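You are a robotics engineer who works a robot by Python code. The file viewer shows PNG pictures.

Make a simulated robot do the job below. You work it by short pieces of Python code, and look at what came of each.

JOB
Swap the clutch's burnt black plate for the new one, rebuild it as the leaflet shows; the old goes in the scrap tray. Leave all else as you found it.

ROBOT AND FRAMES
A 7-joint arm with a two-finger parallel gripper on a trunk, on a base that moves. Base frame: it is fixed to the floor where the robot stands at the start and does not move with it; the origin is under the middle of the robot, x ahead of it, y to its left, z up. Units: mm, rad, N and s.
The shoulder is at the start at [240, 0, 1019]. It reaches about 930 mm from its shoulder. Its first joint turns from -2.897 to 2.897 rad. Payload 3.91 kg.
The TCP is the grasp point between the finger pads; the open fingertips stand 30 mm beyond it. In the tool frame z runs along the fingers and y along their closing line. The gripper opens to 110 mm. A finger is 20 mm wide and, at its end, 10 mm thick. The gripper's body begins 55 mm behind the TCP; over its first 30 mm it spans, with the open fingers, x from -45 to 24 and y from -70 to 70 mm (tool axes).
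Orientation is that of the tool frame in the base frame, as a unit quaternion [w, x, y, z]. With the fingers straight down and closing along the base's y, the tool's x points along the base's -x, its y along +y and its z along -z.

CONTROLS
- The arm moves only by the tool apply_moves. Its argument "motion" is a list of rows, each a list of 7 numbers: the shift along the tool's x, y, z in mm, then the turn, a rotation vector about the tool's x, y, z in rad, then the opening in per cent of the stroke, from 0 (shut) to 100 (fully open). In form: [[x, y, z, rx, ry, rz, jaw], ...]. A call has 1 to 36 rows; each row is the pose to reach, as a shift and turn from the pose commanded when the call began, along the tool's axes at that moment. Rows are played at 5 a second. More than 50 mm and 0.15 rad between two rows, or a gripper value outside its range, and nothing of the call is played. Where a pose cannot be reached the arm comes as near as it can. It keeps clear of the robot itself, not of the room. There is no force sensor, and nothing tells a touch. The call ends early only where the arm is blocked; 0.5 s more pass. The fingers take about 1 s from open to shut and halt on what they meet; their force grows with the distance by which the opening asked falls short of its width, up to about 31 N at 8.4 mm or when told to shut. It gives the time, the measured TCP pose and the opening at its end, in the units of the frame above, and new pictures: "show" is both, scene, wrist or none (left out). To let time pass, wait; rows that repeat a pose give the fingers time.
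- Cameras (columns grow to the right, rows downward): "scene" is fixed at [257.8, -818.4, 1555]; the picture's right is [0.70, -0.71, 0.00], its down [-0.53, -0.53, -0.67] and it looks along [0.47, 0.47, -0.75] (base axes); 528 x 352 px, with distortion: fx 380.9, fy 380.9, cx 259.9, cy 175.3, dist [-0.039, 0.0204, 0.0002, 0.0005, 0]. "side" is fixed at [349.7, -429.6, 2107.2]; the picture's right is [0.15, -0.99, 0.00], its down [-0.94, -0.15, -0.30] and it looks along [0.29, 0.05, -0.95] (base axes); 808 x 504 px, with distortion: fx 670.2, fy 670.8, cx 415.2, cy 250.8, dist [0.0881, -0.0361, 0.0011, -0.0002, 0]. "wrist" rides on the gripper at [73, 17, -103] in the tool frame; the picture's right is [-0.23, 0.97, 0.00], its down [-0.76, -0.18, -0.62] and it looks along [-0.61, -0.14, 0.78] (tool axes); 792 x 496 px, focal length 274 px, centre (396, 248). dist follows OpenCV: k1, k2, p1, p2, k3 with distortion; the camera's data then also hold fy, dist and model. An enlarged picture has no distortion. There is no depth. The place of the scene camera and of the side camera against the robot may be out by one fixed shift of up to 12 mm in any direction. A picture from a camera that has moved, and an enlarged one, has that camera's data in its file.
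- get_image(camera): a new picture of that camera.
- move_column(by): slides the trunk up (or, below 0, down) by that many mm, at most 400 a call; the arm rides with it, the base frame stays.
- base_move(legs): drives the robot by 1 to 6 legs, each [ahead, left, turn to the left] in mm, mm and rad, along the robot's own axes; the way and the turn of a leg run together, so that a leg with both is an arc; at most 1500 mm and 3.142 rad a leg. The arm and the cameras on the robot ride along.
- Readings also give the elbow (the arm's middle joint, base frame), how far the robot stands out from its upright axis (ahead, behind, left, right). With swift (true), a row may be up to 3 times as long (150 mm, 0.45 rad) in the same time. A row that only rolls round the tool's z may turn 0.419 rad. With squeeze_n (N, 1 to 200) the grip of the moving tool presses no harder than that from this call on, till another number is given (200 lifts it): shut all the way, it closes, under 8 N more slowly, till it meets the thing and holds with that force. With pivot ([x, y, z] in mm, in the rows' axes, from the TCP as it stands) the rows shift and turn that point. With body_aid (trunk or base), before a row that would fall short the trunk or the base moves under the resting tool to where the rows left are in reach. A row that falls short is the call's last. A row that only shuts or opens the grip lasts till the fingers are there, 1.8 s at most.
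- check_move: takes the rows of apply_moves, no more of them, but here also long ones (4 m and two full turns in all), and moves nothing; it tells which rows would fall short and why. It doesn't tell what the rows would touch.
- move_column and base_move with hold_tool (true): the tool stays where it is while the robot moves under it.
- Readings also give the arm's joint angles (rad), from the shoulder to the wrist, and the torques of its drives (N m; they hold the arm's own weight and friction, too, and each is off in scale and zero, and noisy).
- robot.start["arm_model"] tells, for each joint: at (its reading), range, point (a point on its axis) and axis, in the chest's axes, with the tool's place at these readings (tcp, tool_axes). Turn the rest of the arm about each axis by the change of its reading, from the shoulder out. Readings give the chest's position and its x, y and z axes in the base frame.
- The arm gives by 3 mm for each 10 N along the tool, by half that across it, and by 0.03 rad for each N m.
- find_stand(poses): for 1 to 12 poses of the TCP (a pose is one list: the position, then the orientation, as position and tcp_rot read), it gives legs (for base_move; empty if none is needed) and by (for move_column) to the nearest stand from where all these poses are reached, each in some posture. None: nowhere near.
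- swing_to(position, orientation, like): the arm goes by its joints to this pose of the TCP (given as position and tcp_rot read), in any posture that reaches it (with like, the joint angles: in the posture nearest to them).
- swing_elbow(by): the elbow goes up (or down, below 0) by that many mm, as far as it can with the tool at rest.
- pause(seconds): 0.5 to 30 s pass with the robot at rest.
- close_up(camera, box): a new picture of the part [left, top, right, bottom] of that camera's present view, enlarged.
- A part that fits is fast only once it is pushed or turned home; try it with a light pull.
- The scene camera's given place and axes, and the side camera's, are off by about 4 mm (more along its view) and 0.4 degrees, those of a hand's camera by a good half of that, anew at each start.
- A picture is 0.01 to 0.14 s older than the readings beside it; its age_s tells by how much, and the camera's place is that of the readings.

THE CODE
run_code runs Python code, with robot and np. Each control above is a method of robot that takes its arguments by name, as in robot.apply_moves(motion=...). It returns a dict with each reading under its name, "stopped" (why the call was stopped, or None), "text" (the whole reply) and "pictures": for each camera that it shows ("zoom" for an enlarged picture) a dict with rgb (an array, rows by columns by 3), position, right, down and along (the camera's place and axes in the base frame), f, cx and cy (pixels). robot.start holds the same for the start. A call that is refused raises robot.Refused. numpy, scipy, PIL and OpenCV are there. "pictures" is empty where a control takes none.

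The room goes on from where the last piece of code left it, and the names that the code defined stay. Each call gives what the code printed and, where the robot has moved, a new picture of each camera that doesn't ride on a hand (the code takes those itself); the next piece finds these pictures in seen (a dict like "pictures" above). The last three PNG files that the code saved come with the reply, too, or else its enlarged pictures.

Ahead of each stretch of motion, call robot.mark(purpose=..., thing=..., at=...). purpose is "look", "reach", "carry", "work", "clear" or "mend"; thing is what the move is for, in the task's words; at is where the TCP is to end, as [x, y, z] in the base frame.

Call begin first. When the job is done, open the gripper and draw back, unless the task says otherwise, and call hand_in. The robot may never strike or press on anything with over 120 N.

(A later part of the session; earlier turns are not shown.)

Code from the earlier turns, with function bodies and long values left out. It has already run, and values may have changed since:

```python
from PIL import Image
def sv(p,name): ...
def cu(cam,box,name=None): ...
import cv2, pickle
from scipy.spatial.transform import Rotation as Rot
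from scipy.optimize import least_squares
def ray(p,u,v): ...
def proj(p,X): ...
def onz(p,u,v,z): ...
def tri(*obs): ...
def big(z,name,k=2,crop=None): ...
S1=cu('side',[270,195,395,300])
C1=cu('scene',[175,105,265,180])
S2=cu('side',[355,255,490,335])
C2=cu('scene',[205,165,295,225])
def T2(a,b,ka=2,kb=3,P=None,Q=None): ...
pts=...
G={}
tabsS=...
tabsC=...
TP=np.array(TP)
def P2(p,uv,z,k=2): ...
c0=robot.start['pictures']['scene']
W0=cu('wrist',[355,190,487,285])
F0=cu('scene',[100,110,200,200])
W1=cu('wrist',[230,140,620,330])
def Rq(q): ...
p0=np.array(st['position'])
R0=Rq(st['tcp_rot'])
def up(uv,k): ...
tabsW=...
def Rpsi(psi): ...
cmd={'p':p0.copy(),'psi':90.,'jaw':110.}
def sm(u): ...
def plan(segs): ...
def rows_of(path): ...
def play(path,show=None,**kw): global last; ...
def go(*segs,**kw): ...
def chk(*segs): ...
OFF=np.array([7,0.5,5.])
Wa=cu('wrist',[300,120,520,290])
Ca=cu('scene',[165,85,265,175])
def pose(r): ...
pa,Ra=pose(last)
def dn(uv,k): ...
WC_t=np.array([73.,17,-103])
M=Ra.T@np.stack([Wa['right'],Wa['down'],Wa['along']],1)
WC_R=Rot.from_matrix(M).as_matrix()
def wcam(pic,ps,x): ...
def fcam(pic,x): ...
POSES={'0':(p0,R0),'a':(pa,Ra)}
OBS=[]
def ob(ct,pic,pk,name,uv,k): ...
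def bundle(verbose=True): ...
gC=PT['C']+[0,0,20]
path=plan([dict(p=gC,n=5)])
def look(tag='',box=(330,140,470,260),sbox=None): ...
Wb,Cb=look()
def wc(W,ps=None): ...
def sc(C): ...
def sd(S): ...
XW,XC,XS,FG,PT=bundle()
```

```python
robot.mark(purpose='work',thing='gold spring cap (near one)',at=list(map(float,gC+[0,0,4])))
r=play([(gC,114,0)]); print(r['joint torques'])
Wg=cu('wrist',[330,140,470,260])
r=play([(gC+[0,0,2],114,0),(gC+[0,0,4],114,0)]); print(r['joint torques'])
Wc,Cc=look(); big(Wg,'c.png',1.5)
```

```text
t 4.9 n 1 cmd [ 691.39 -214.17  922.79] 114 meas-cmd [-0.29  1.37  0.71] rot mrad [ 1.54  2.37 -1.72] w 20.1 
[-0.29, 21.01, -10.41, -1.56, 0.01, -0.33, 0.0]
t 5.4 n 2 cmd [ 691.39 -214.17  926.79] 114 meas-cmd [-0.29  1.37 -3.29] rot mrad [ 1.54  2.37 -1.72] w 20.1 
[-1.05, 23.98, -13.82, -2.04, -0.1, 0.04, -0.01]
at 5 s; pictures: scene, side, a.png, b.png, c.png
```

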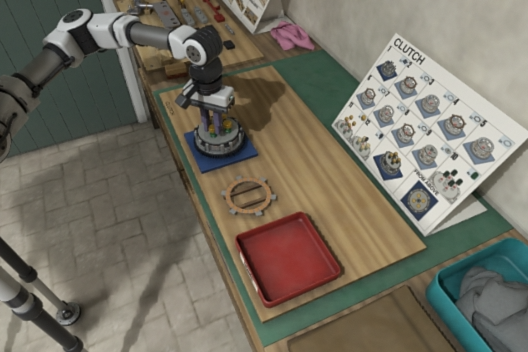

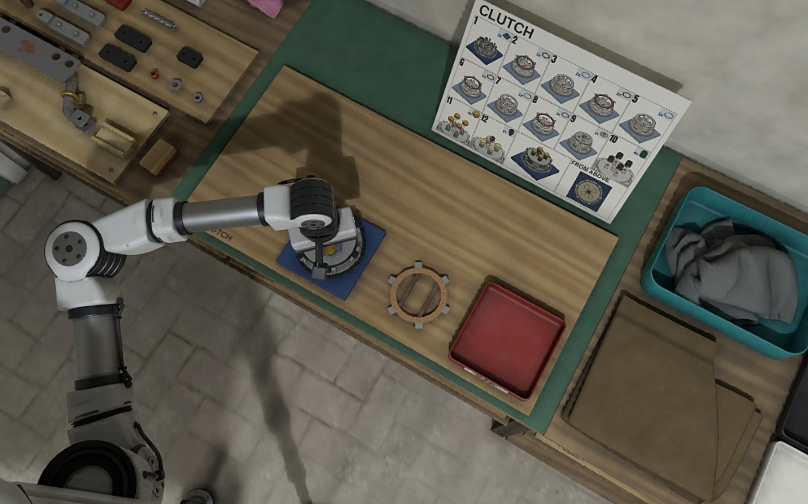

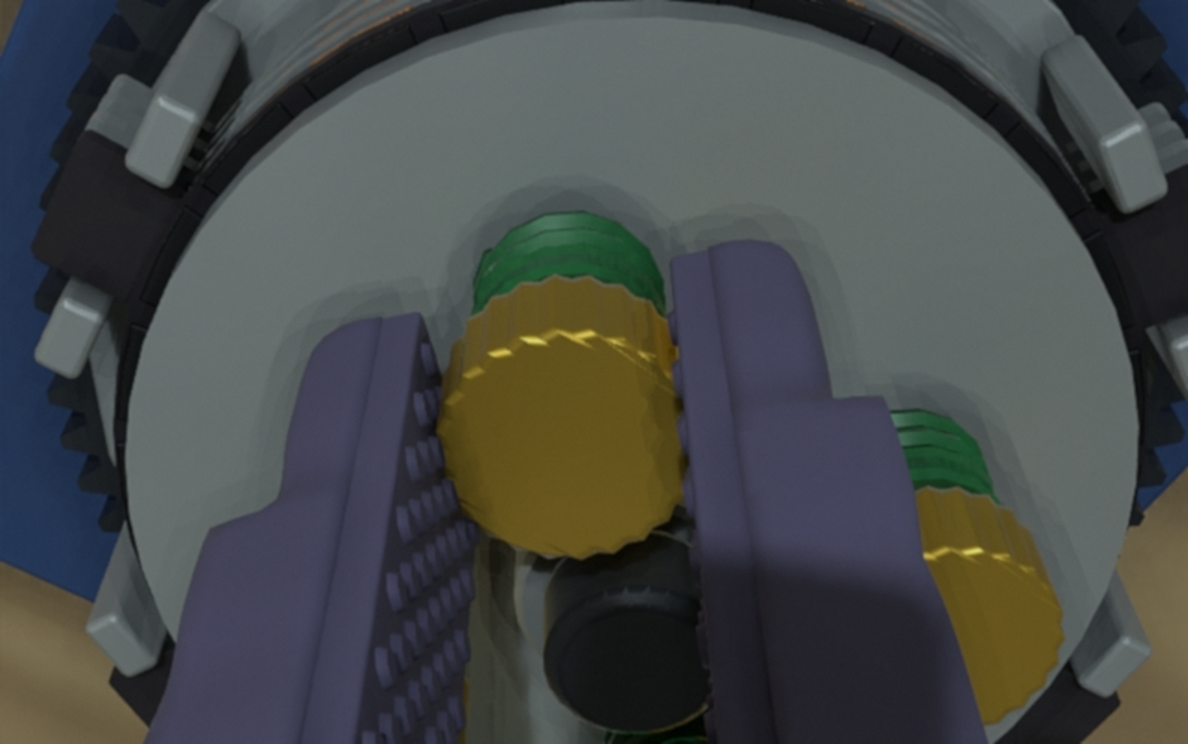

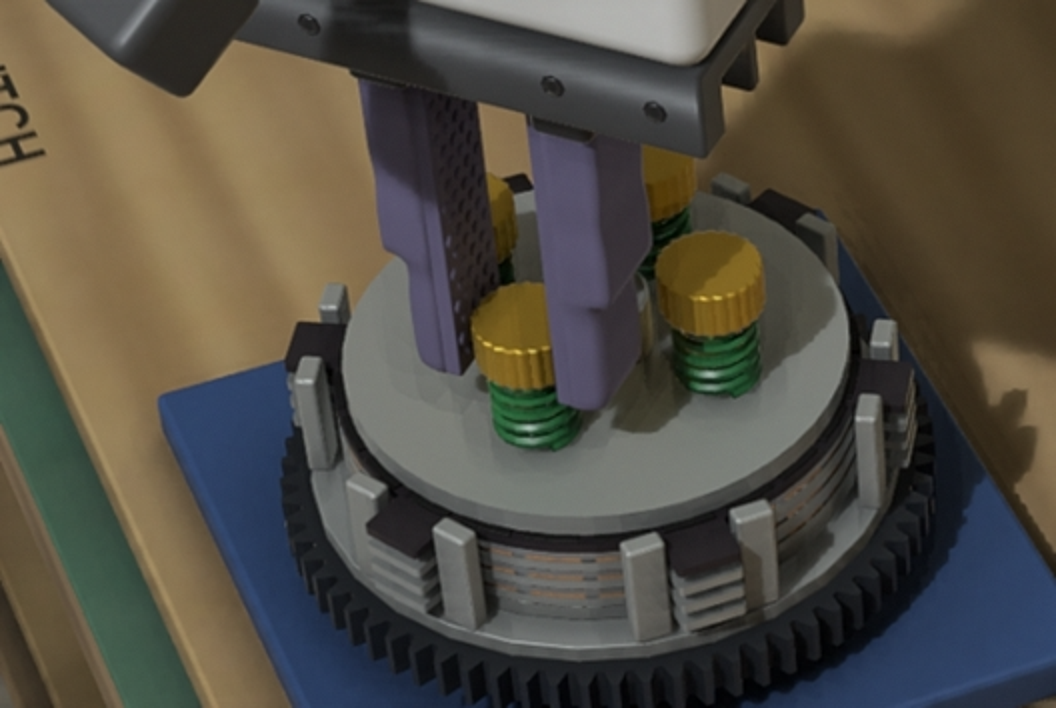

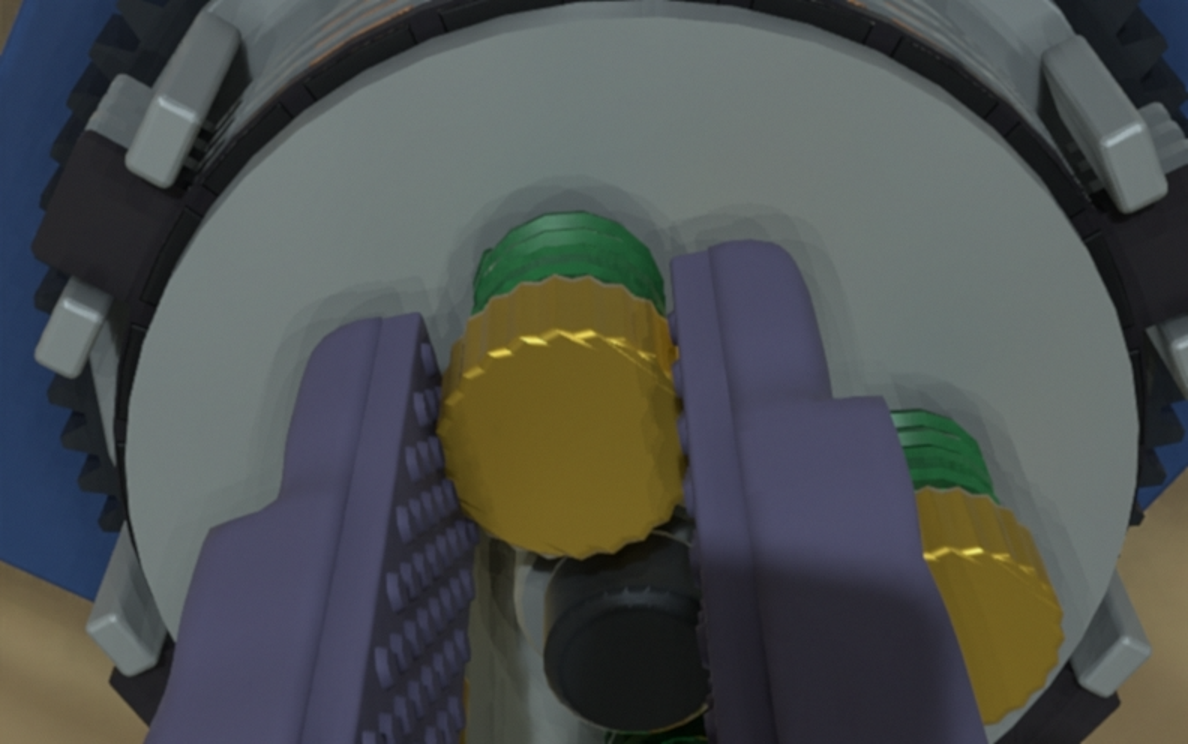

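```python
robot.mark(purpose='work',thing='gold spring cap (near one)',at=list(map(float,gC+[0,0,2])))
r=go(dict(p=gC+[0,0,2],psi=114+36,n=6)); print(r['joint torques'])
Wc,Cc=look()
```

```text
t 6.9 n 6 cmd [ 691.39 -214.17  924.79] 150.0 meas-cmd [-1.29  0.07 -0.49] rot mrad [  0.73   2.73 -16.1 ] w 20.2 
[-1.35, 21.41, -10.32, -2.29, -0.15, 0.09, -0.4]
at 7 s; pictures: scene, side, a.png, b.png
```

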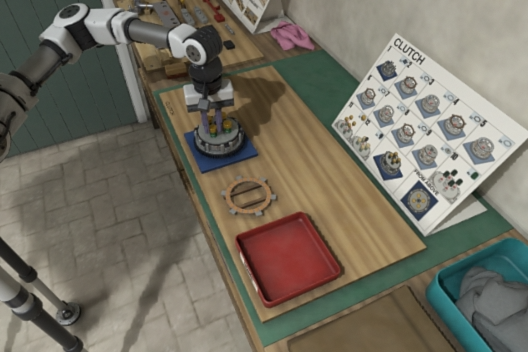

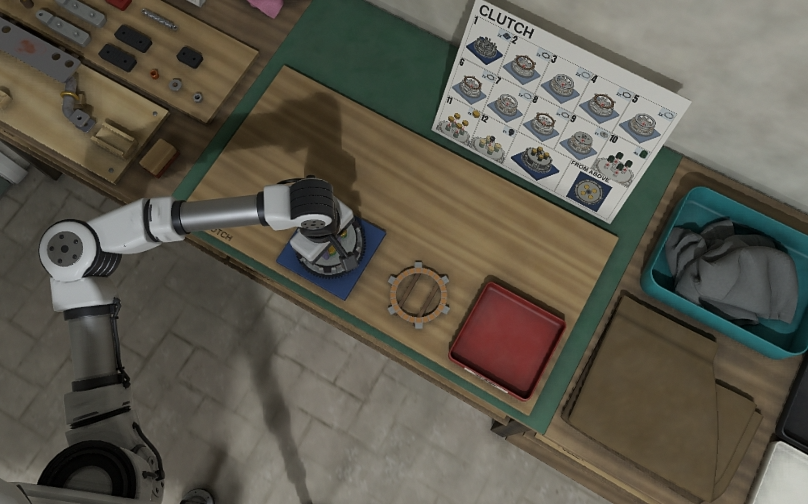

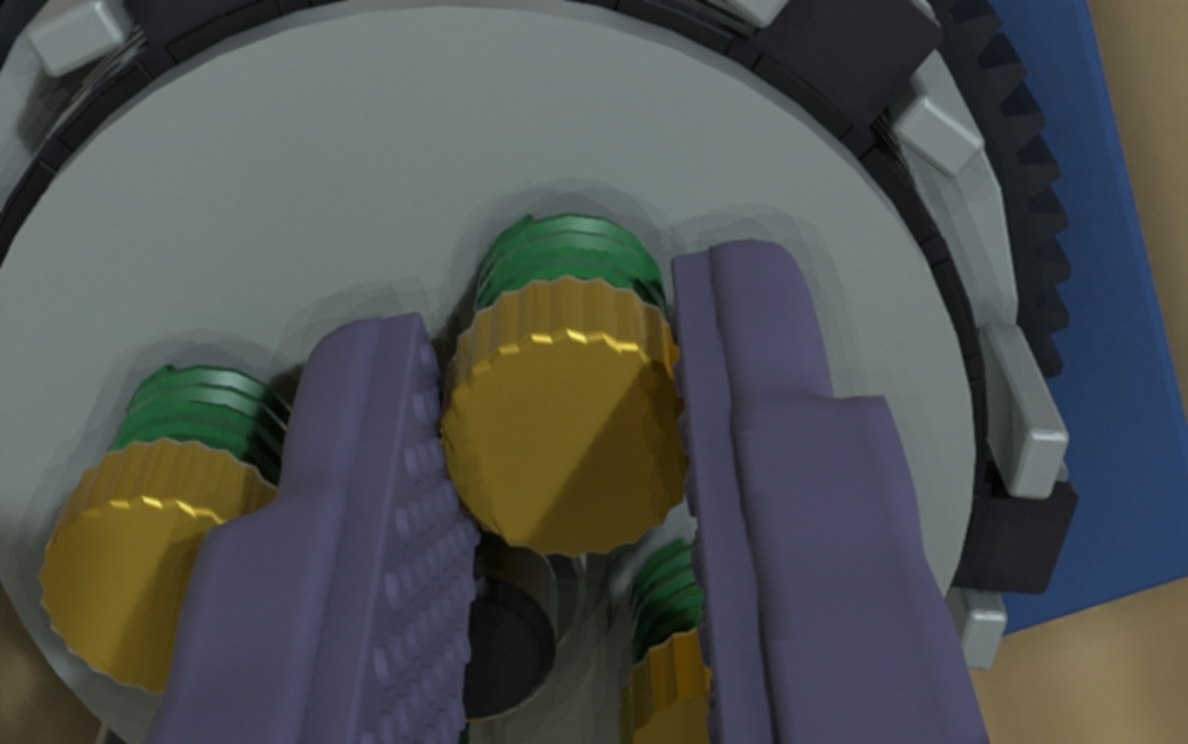

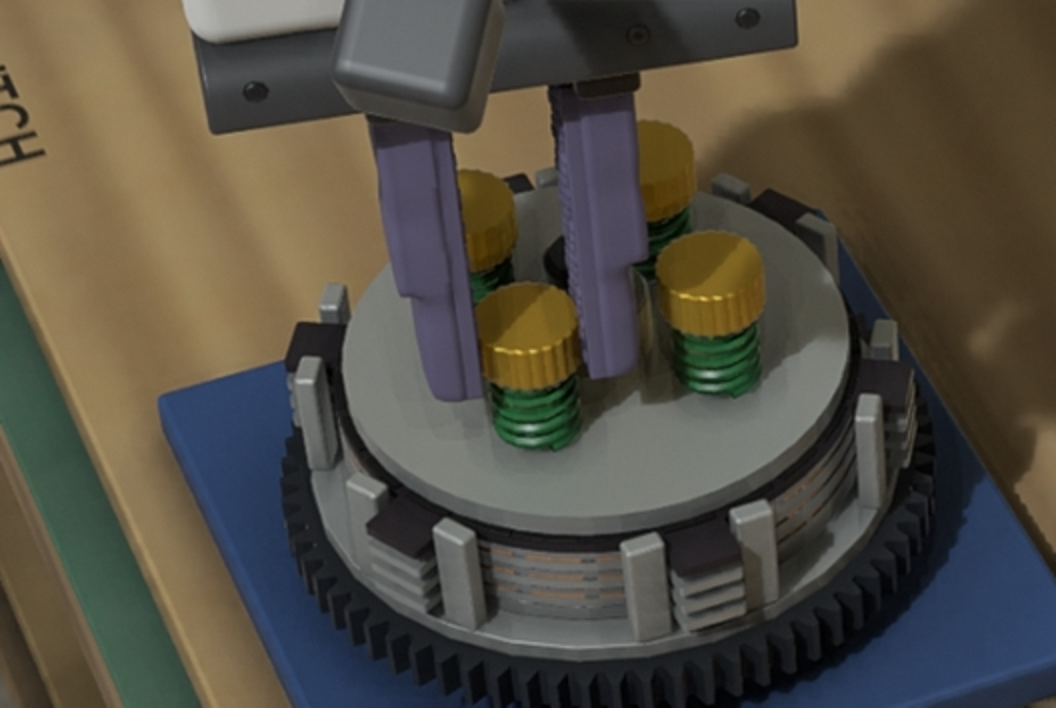

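```python
gC2=gC+[-0.6,-0.3,0]
robot.mark(purpose='work',thing='gold spring cap (near one)',at=list(map(float,gC2+[0,0,9])))
r=play([(gC2+[0,0,z],149.1,0) for z in (3,5,7,9)]); print(r['joint torques'])
Wc,Cc=look()
```

```text
t 7.8 n 4 cmd [ 690.79 -214.47  931.79] 149.1 meas-cmd [-0.69  0.37 -7.39] rot mrad [ 4.23  4.7  -0.39] w 20.2 
[-0.98, 27.83, -18.27, -4.91, 0.26, 0.18, -0.01]
at 8 s; pictures: scene, side, a.png, b.png
```

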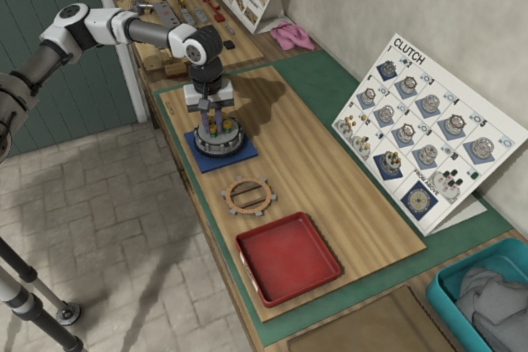

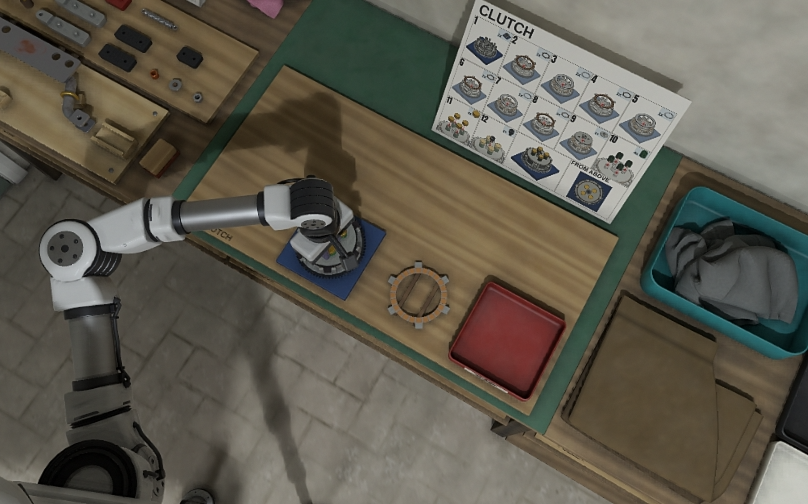

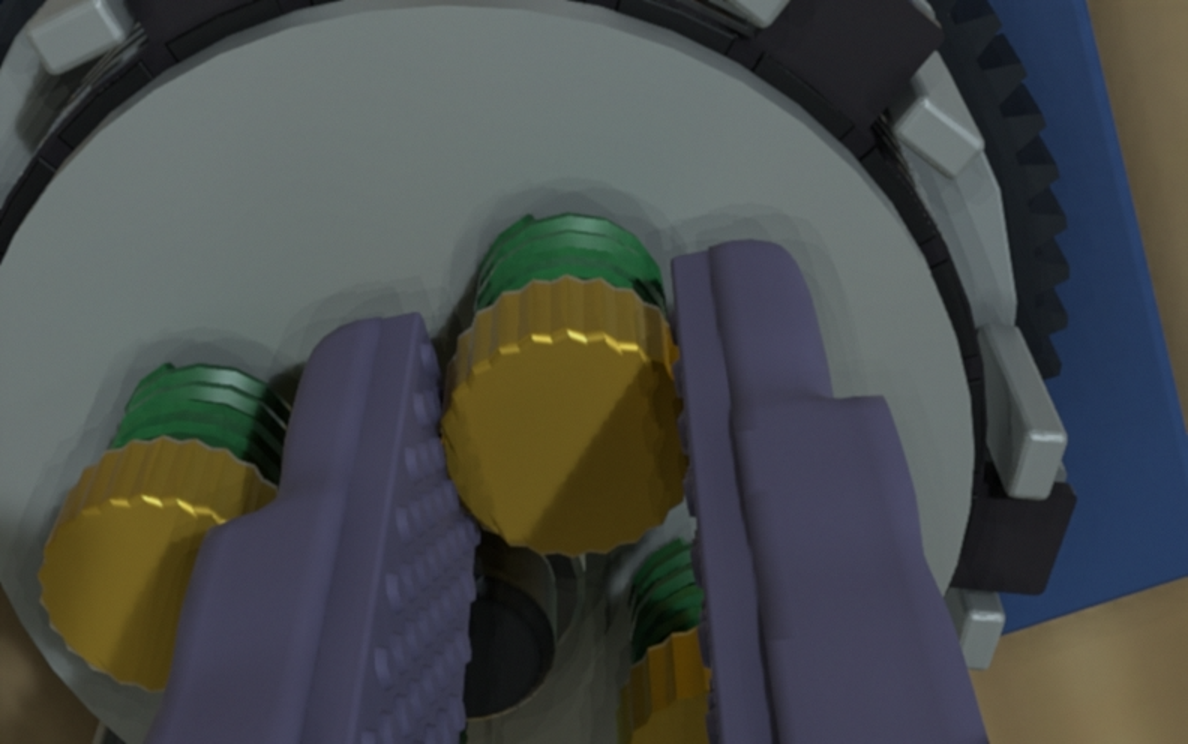

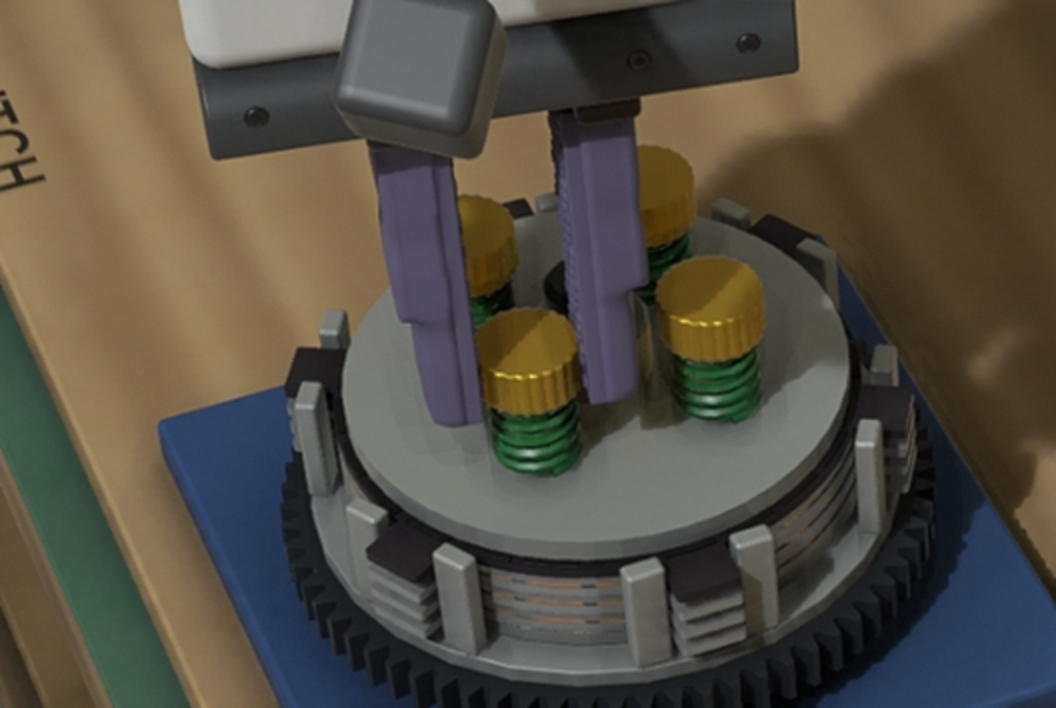

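```python
def rect(cam,c,half=20,s=12,z=None,ang=0):
    # top-down rectified view on the plane z, x up, y left
    g=(np.arange(int(2*half*s))-half*s+.5)/s; U,V=np.meshgrid(g,g)
    a=np.radians(ang); ex=np.array([np.cos(a),np.sin(a),0]); ey=np.array([-np.sin(a),np.cos(a),0])
    c=np.array([c[0],c[1],c[2] if z is None else z])
    X=c-V[...,None]*ex-U[...,None]*ey
    uv=proj(cam,X.reshape(-1,3)).reshape(*U.shape,2).astype(np.float32)
    return cv2.remap(cam['rgb'],uv[...,0],uv[...,1],cv2.INTER_CUBIC)
BIAS=np.array([-0.45,1.0,0.62])
def mp(r=None):
    r=r or last; return np.array(r['position'])-BIAS
i1=rect(wcam(Wb,POSES['b'],XW),PT['C'],18,14); i2=rect(wcam(Wc,(mp(),Rpsi(149.1)),XW),PT['C'],18,14)
i3=rect(sc(Cb),PT['C'],18,14); i4=rect(sc(Cc),PT['C'],18,14)
Image.fromarray(np.vstack([np.hstack([i1,i2]),np.hstack([i3,i4])])).save('a.png')
z=cu('side',[436,105,486,145]); big(z,'b.png',1.6)
z=cu('scene',[205,0,290,50]); big(z,'c.png',2.5)
```

```text
at 8 s; pictures: a.png, b.png, c.png
```

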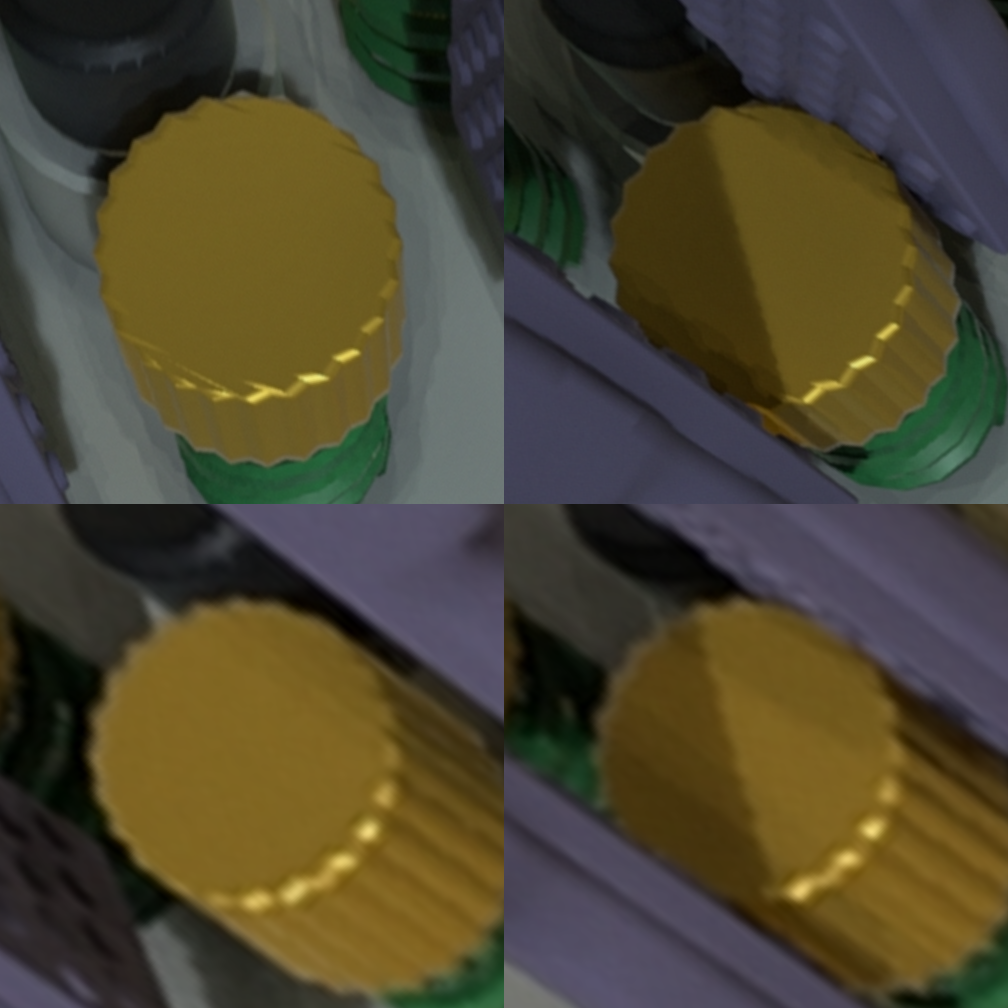

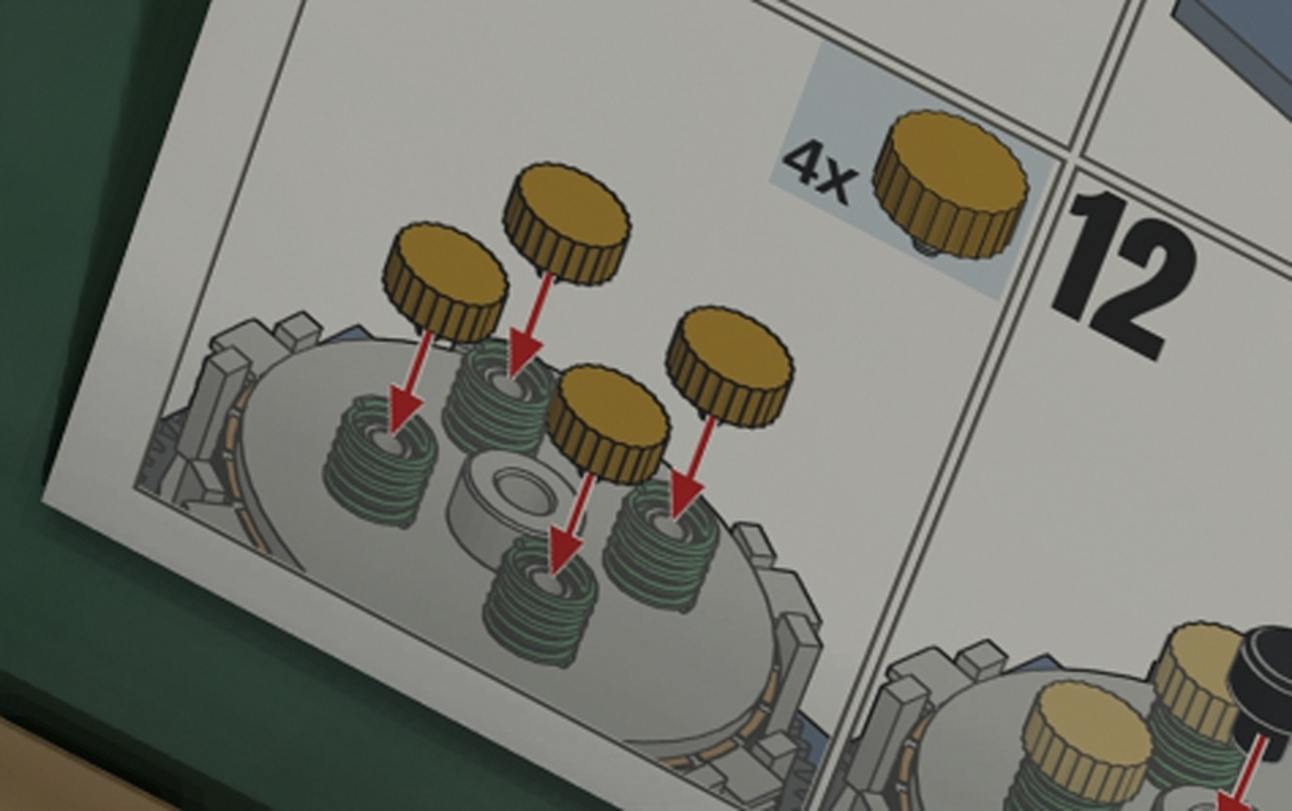

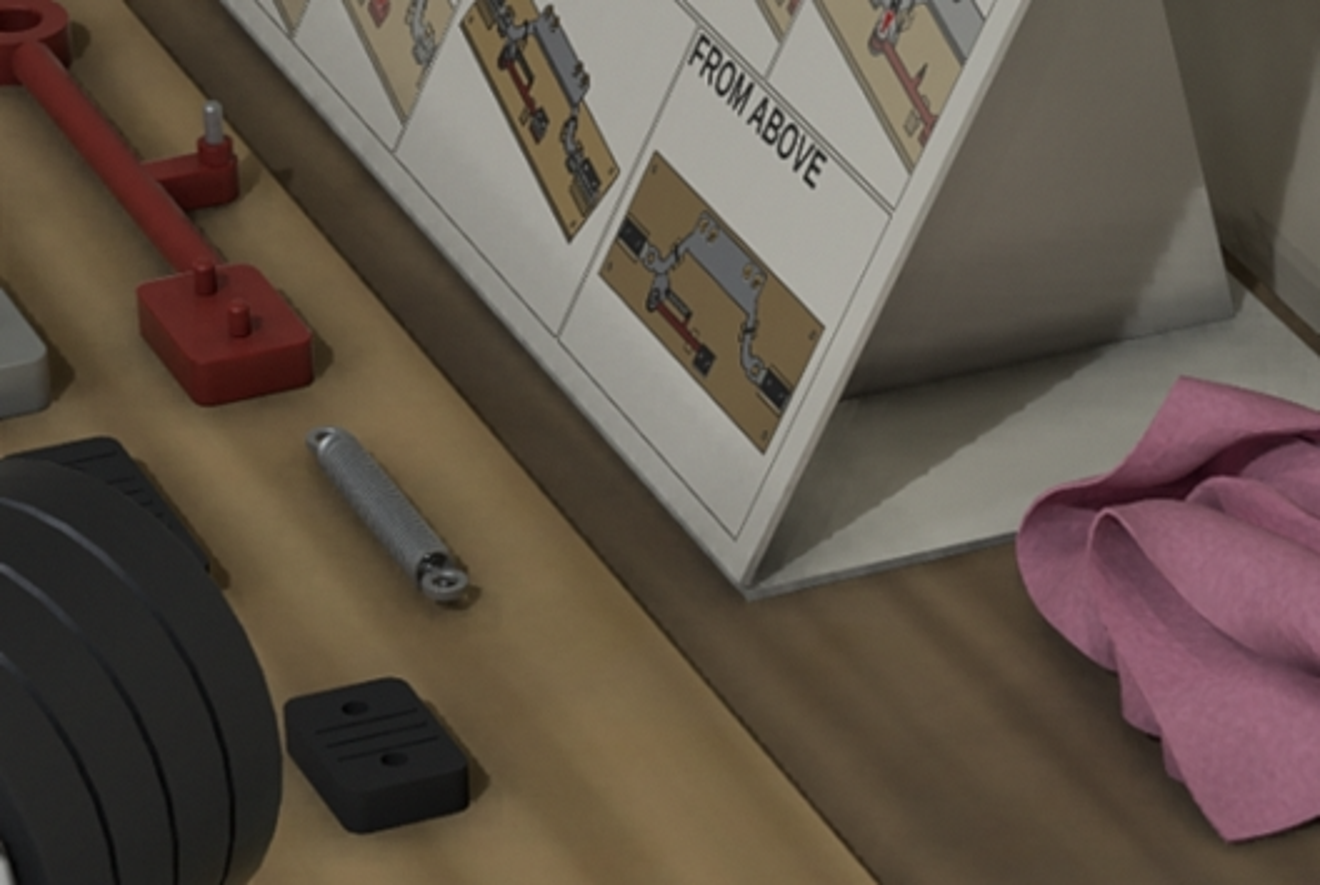

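```python
robot.mark(purpose='work',thing='gold spring cap (near one)',at=list(map(float,gC2+[0,0,12.5])))
r=play([(gC2+[0,0,z],149.1,0) for z in (11,12.5)]); print(r['joint torques'])
Wc,Cc=look()
```

```text
t 8.6 n 2 cmd [ 690.79 -214.47  935.29] 149.1 meas-cmd [  0.91   0.87 -10.39] rot mrad [ 4.99  7.43 -4.86] w 20.4 
[-1.63, 30.32, -21.31, -5.64, 0.4, 0.1, -0.11]
at 9 s; pictures: scene, side, a.png, b.png
```

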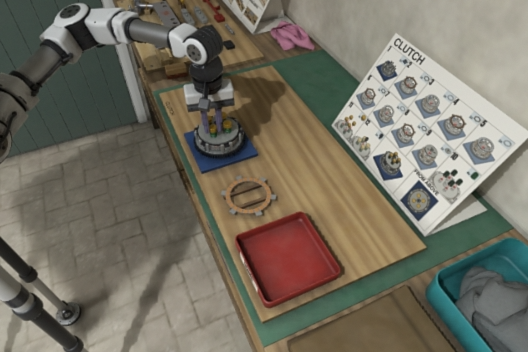

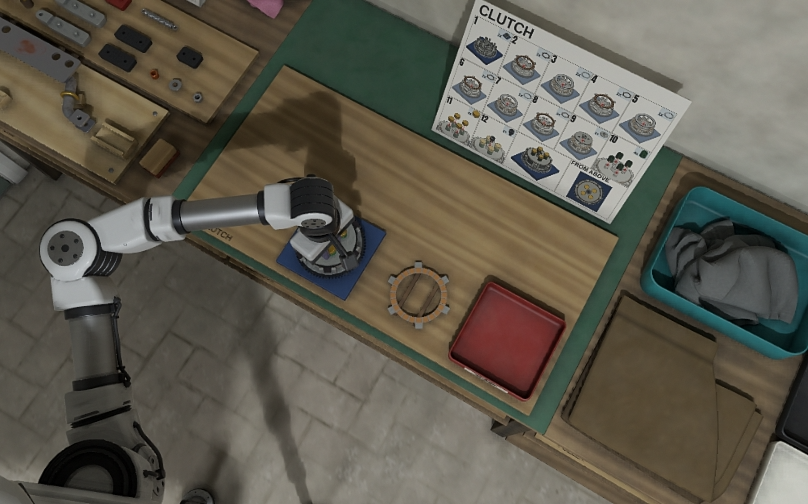

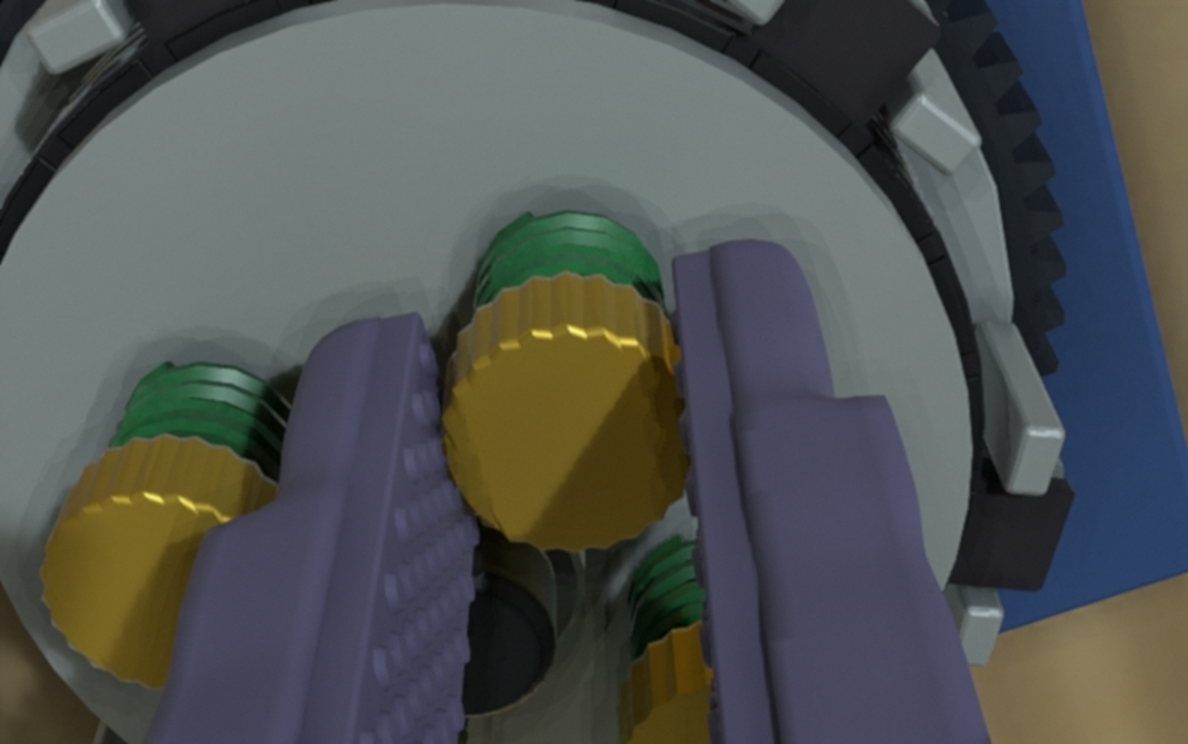

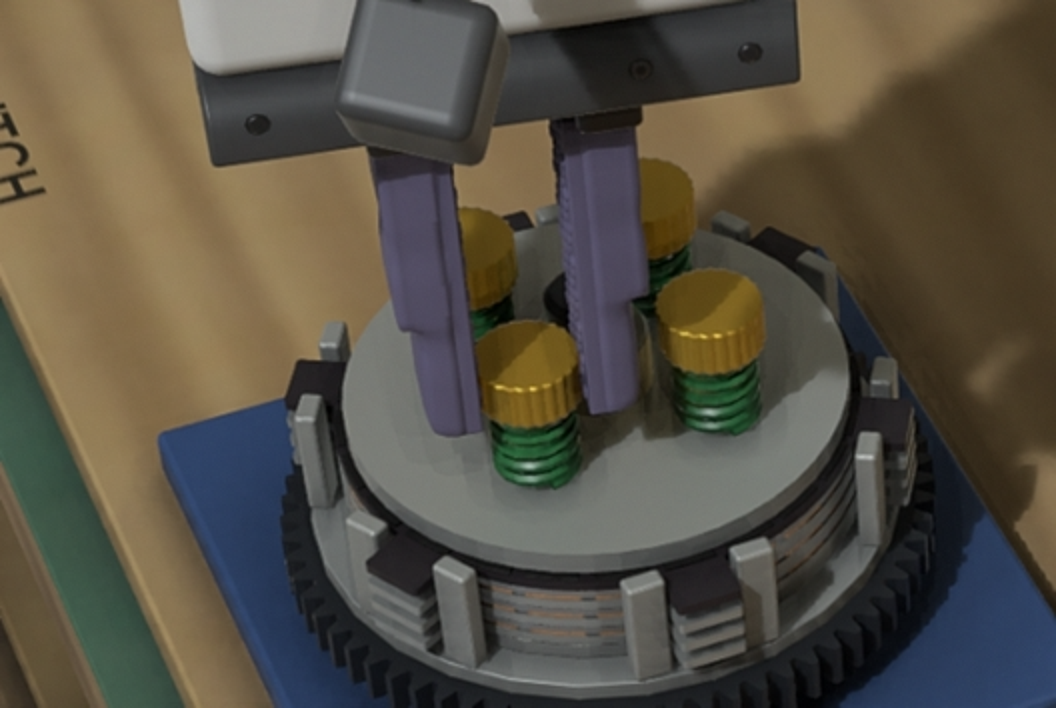

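```python
robot.mark(purpose='work',thing='gold spring cap (near one)',at=list(map(float,gC+[0,0,-1])))
r=go(dict(p=gC+[0,0,-1],n=3),dict(psi=124,n=5)); print(r['joint torques'])
Wc,Cc=look()
i2=rect(wcam(Wc,(mp(),Rq(r['tcp_rot'])),XW),PT['C'],18,14); i4=rect(sc(Cc),PT['C'],18,14)
Image.fromarray(np.vstack([np.hstack([i1,i2]),np.hstack([i3,i4])])).save('c.png')
```

```text
t 10.6 n 8 cmd [ 691.39 -214.17  921.79] 124.0 meas-cmd [0.01 0.87 2.71] rot mrad [-2.5   1.33 14.03] w 20.4 
[-0.22, 19.54, -10.16, -2.75, 0.87, -0.99, 0.31]
at 11 s; pictures: scene, side, a.png, b.png, c.png
```

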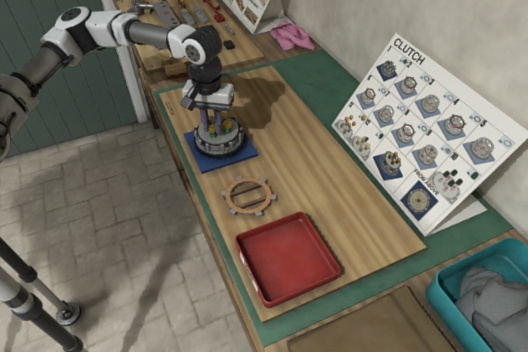

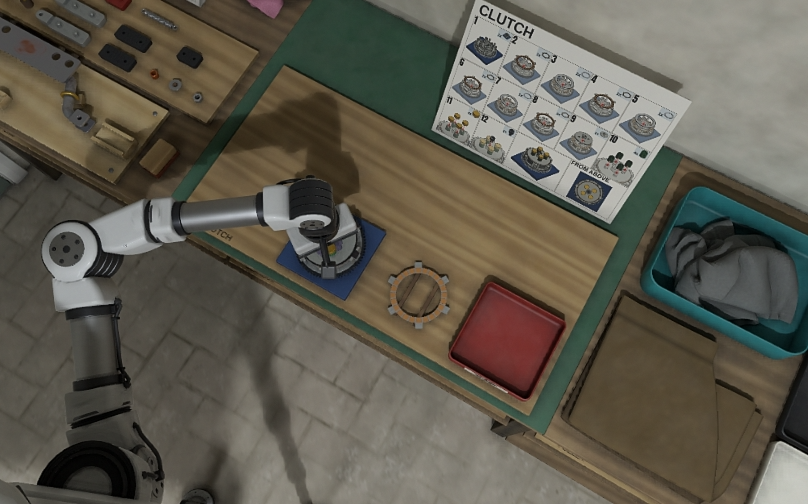

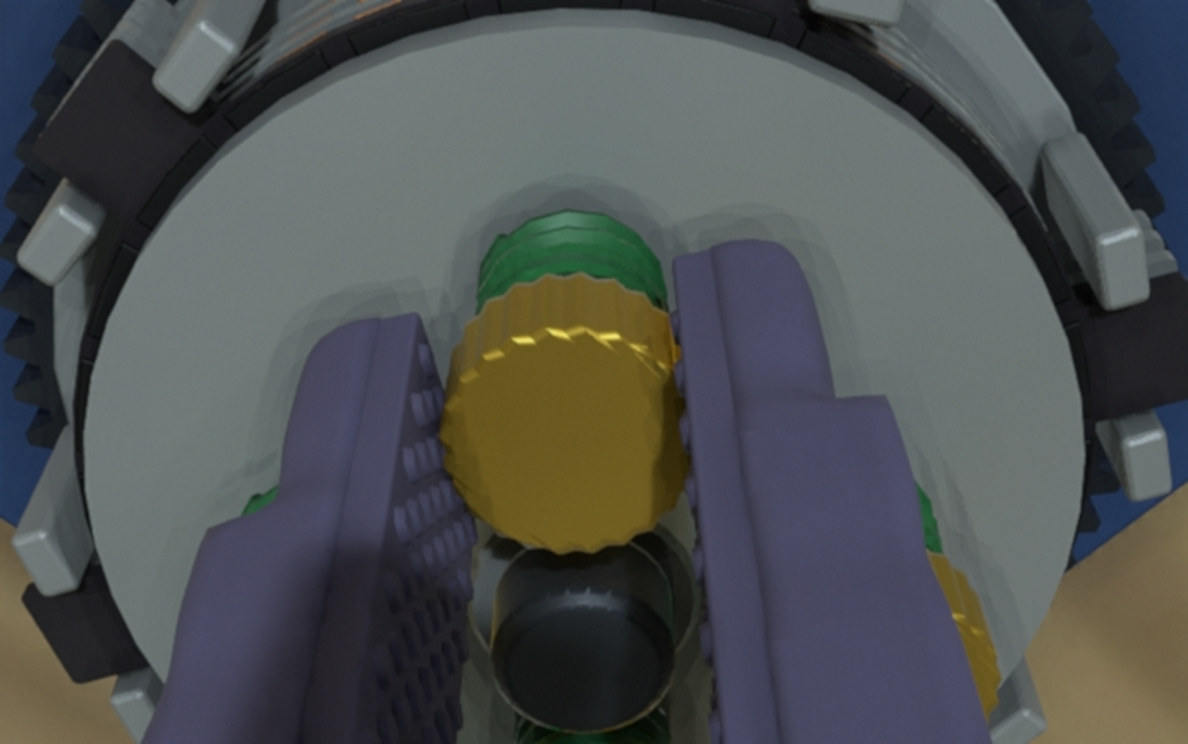

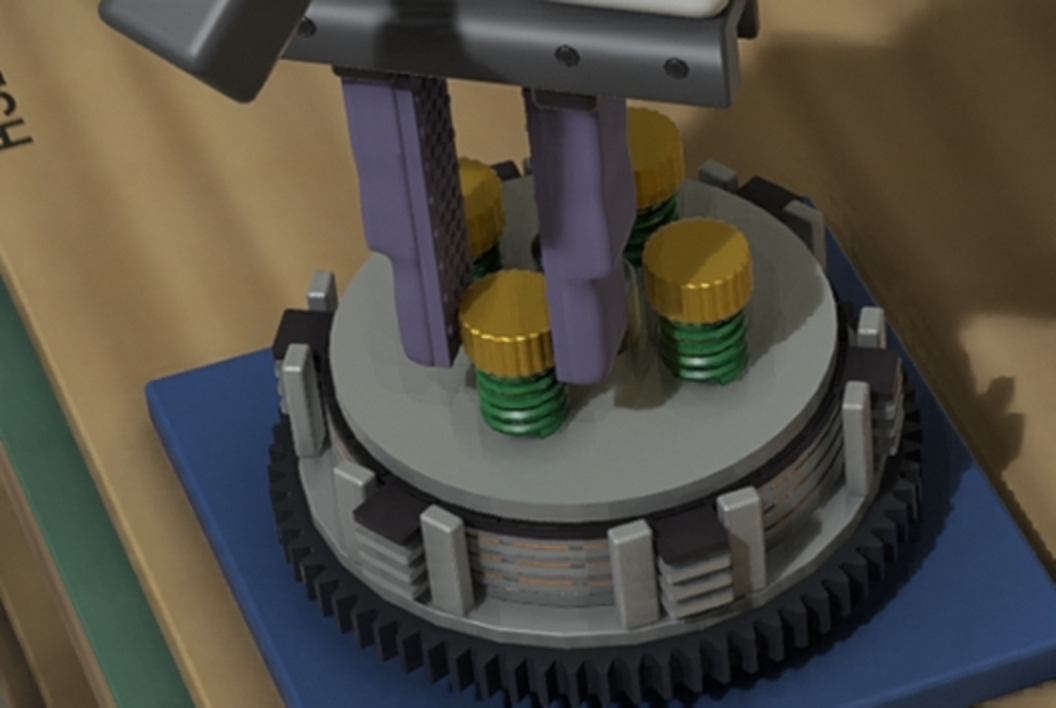

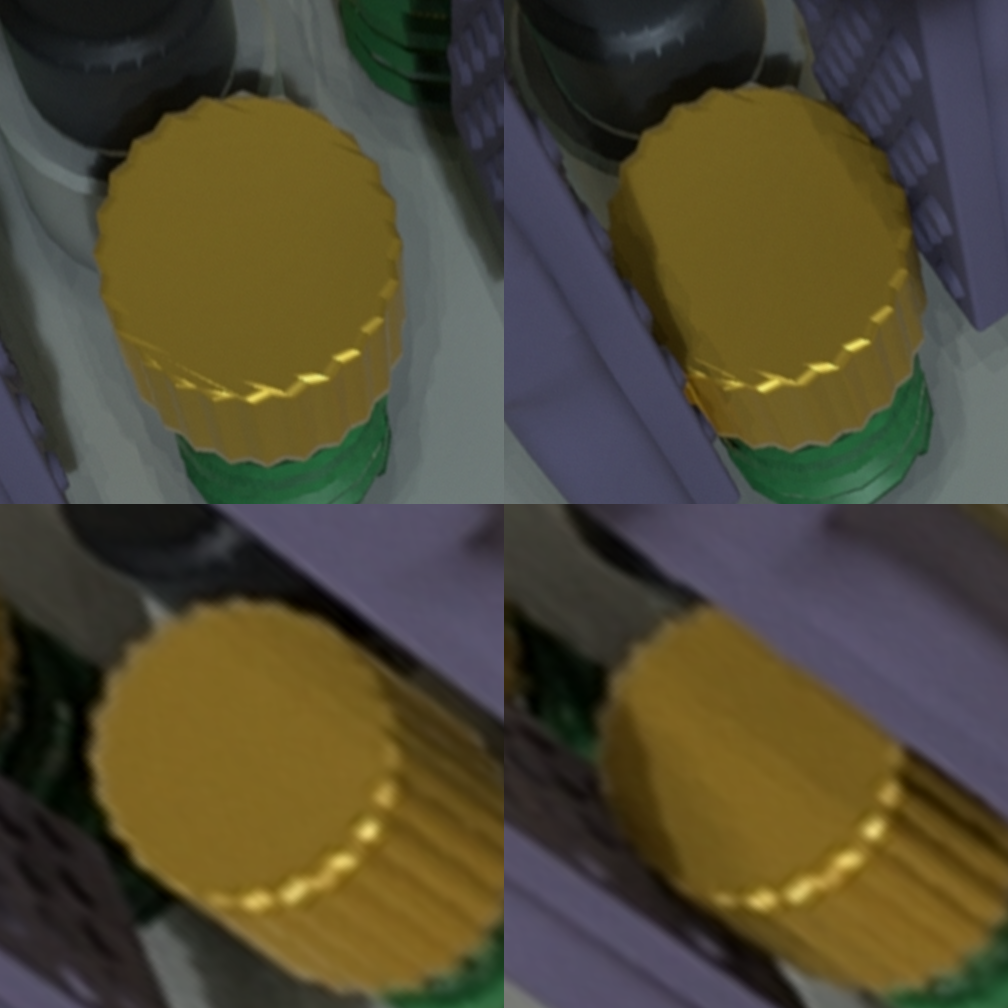

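```python
robot.mark(purpose='work',thing='gold spring cap (near one)',at=list(map(float,gC+[0,0,-3])))
r=go(dict(p=gC+[0,0,-3],n=1),dict(psi=144,n=4)); print(r['joint torques'])
Wc,Cc=look()
i2=rect(wcam(Wc,(mp(),Rq(r['tcp_rot'])),XW),PT['C'],18,14); i4=rect(sc(Cc),PT['C'],18,14)
Image.fromarray(np.vstack([np.hstack([i1,i2]),np.hstack([i3,i4])])).save('c.png')
```

```text
t 11.9 n 5 cmd [ 691.39 -214.17  919.79] 144.0 meas-cmd [-0.89  1.07  4.31] rot mrad [-3.56 -1.82 -8.92] w 20.2 
[0.19, 19.54, -8.47, -1.76, 0.29, -0.47, -0.19]
at 12 s; pictures: scene, side, a.png, b.png, c.png
```

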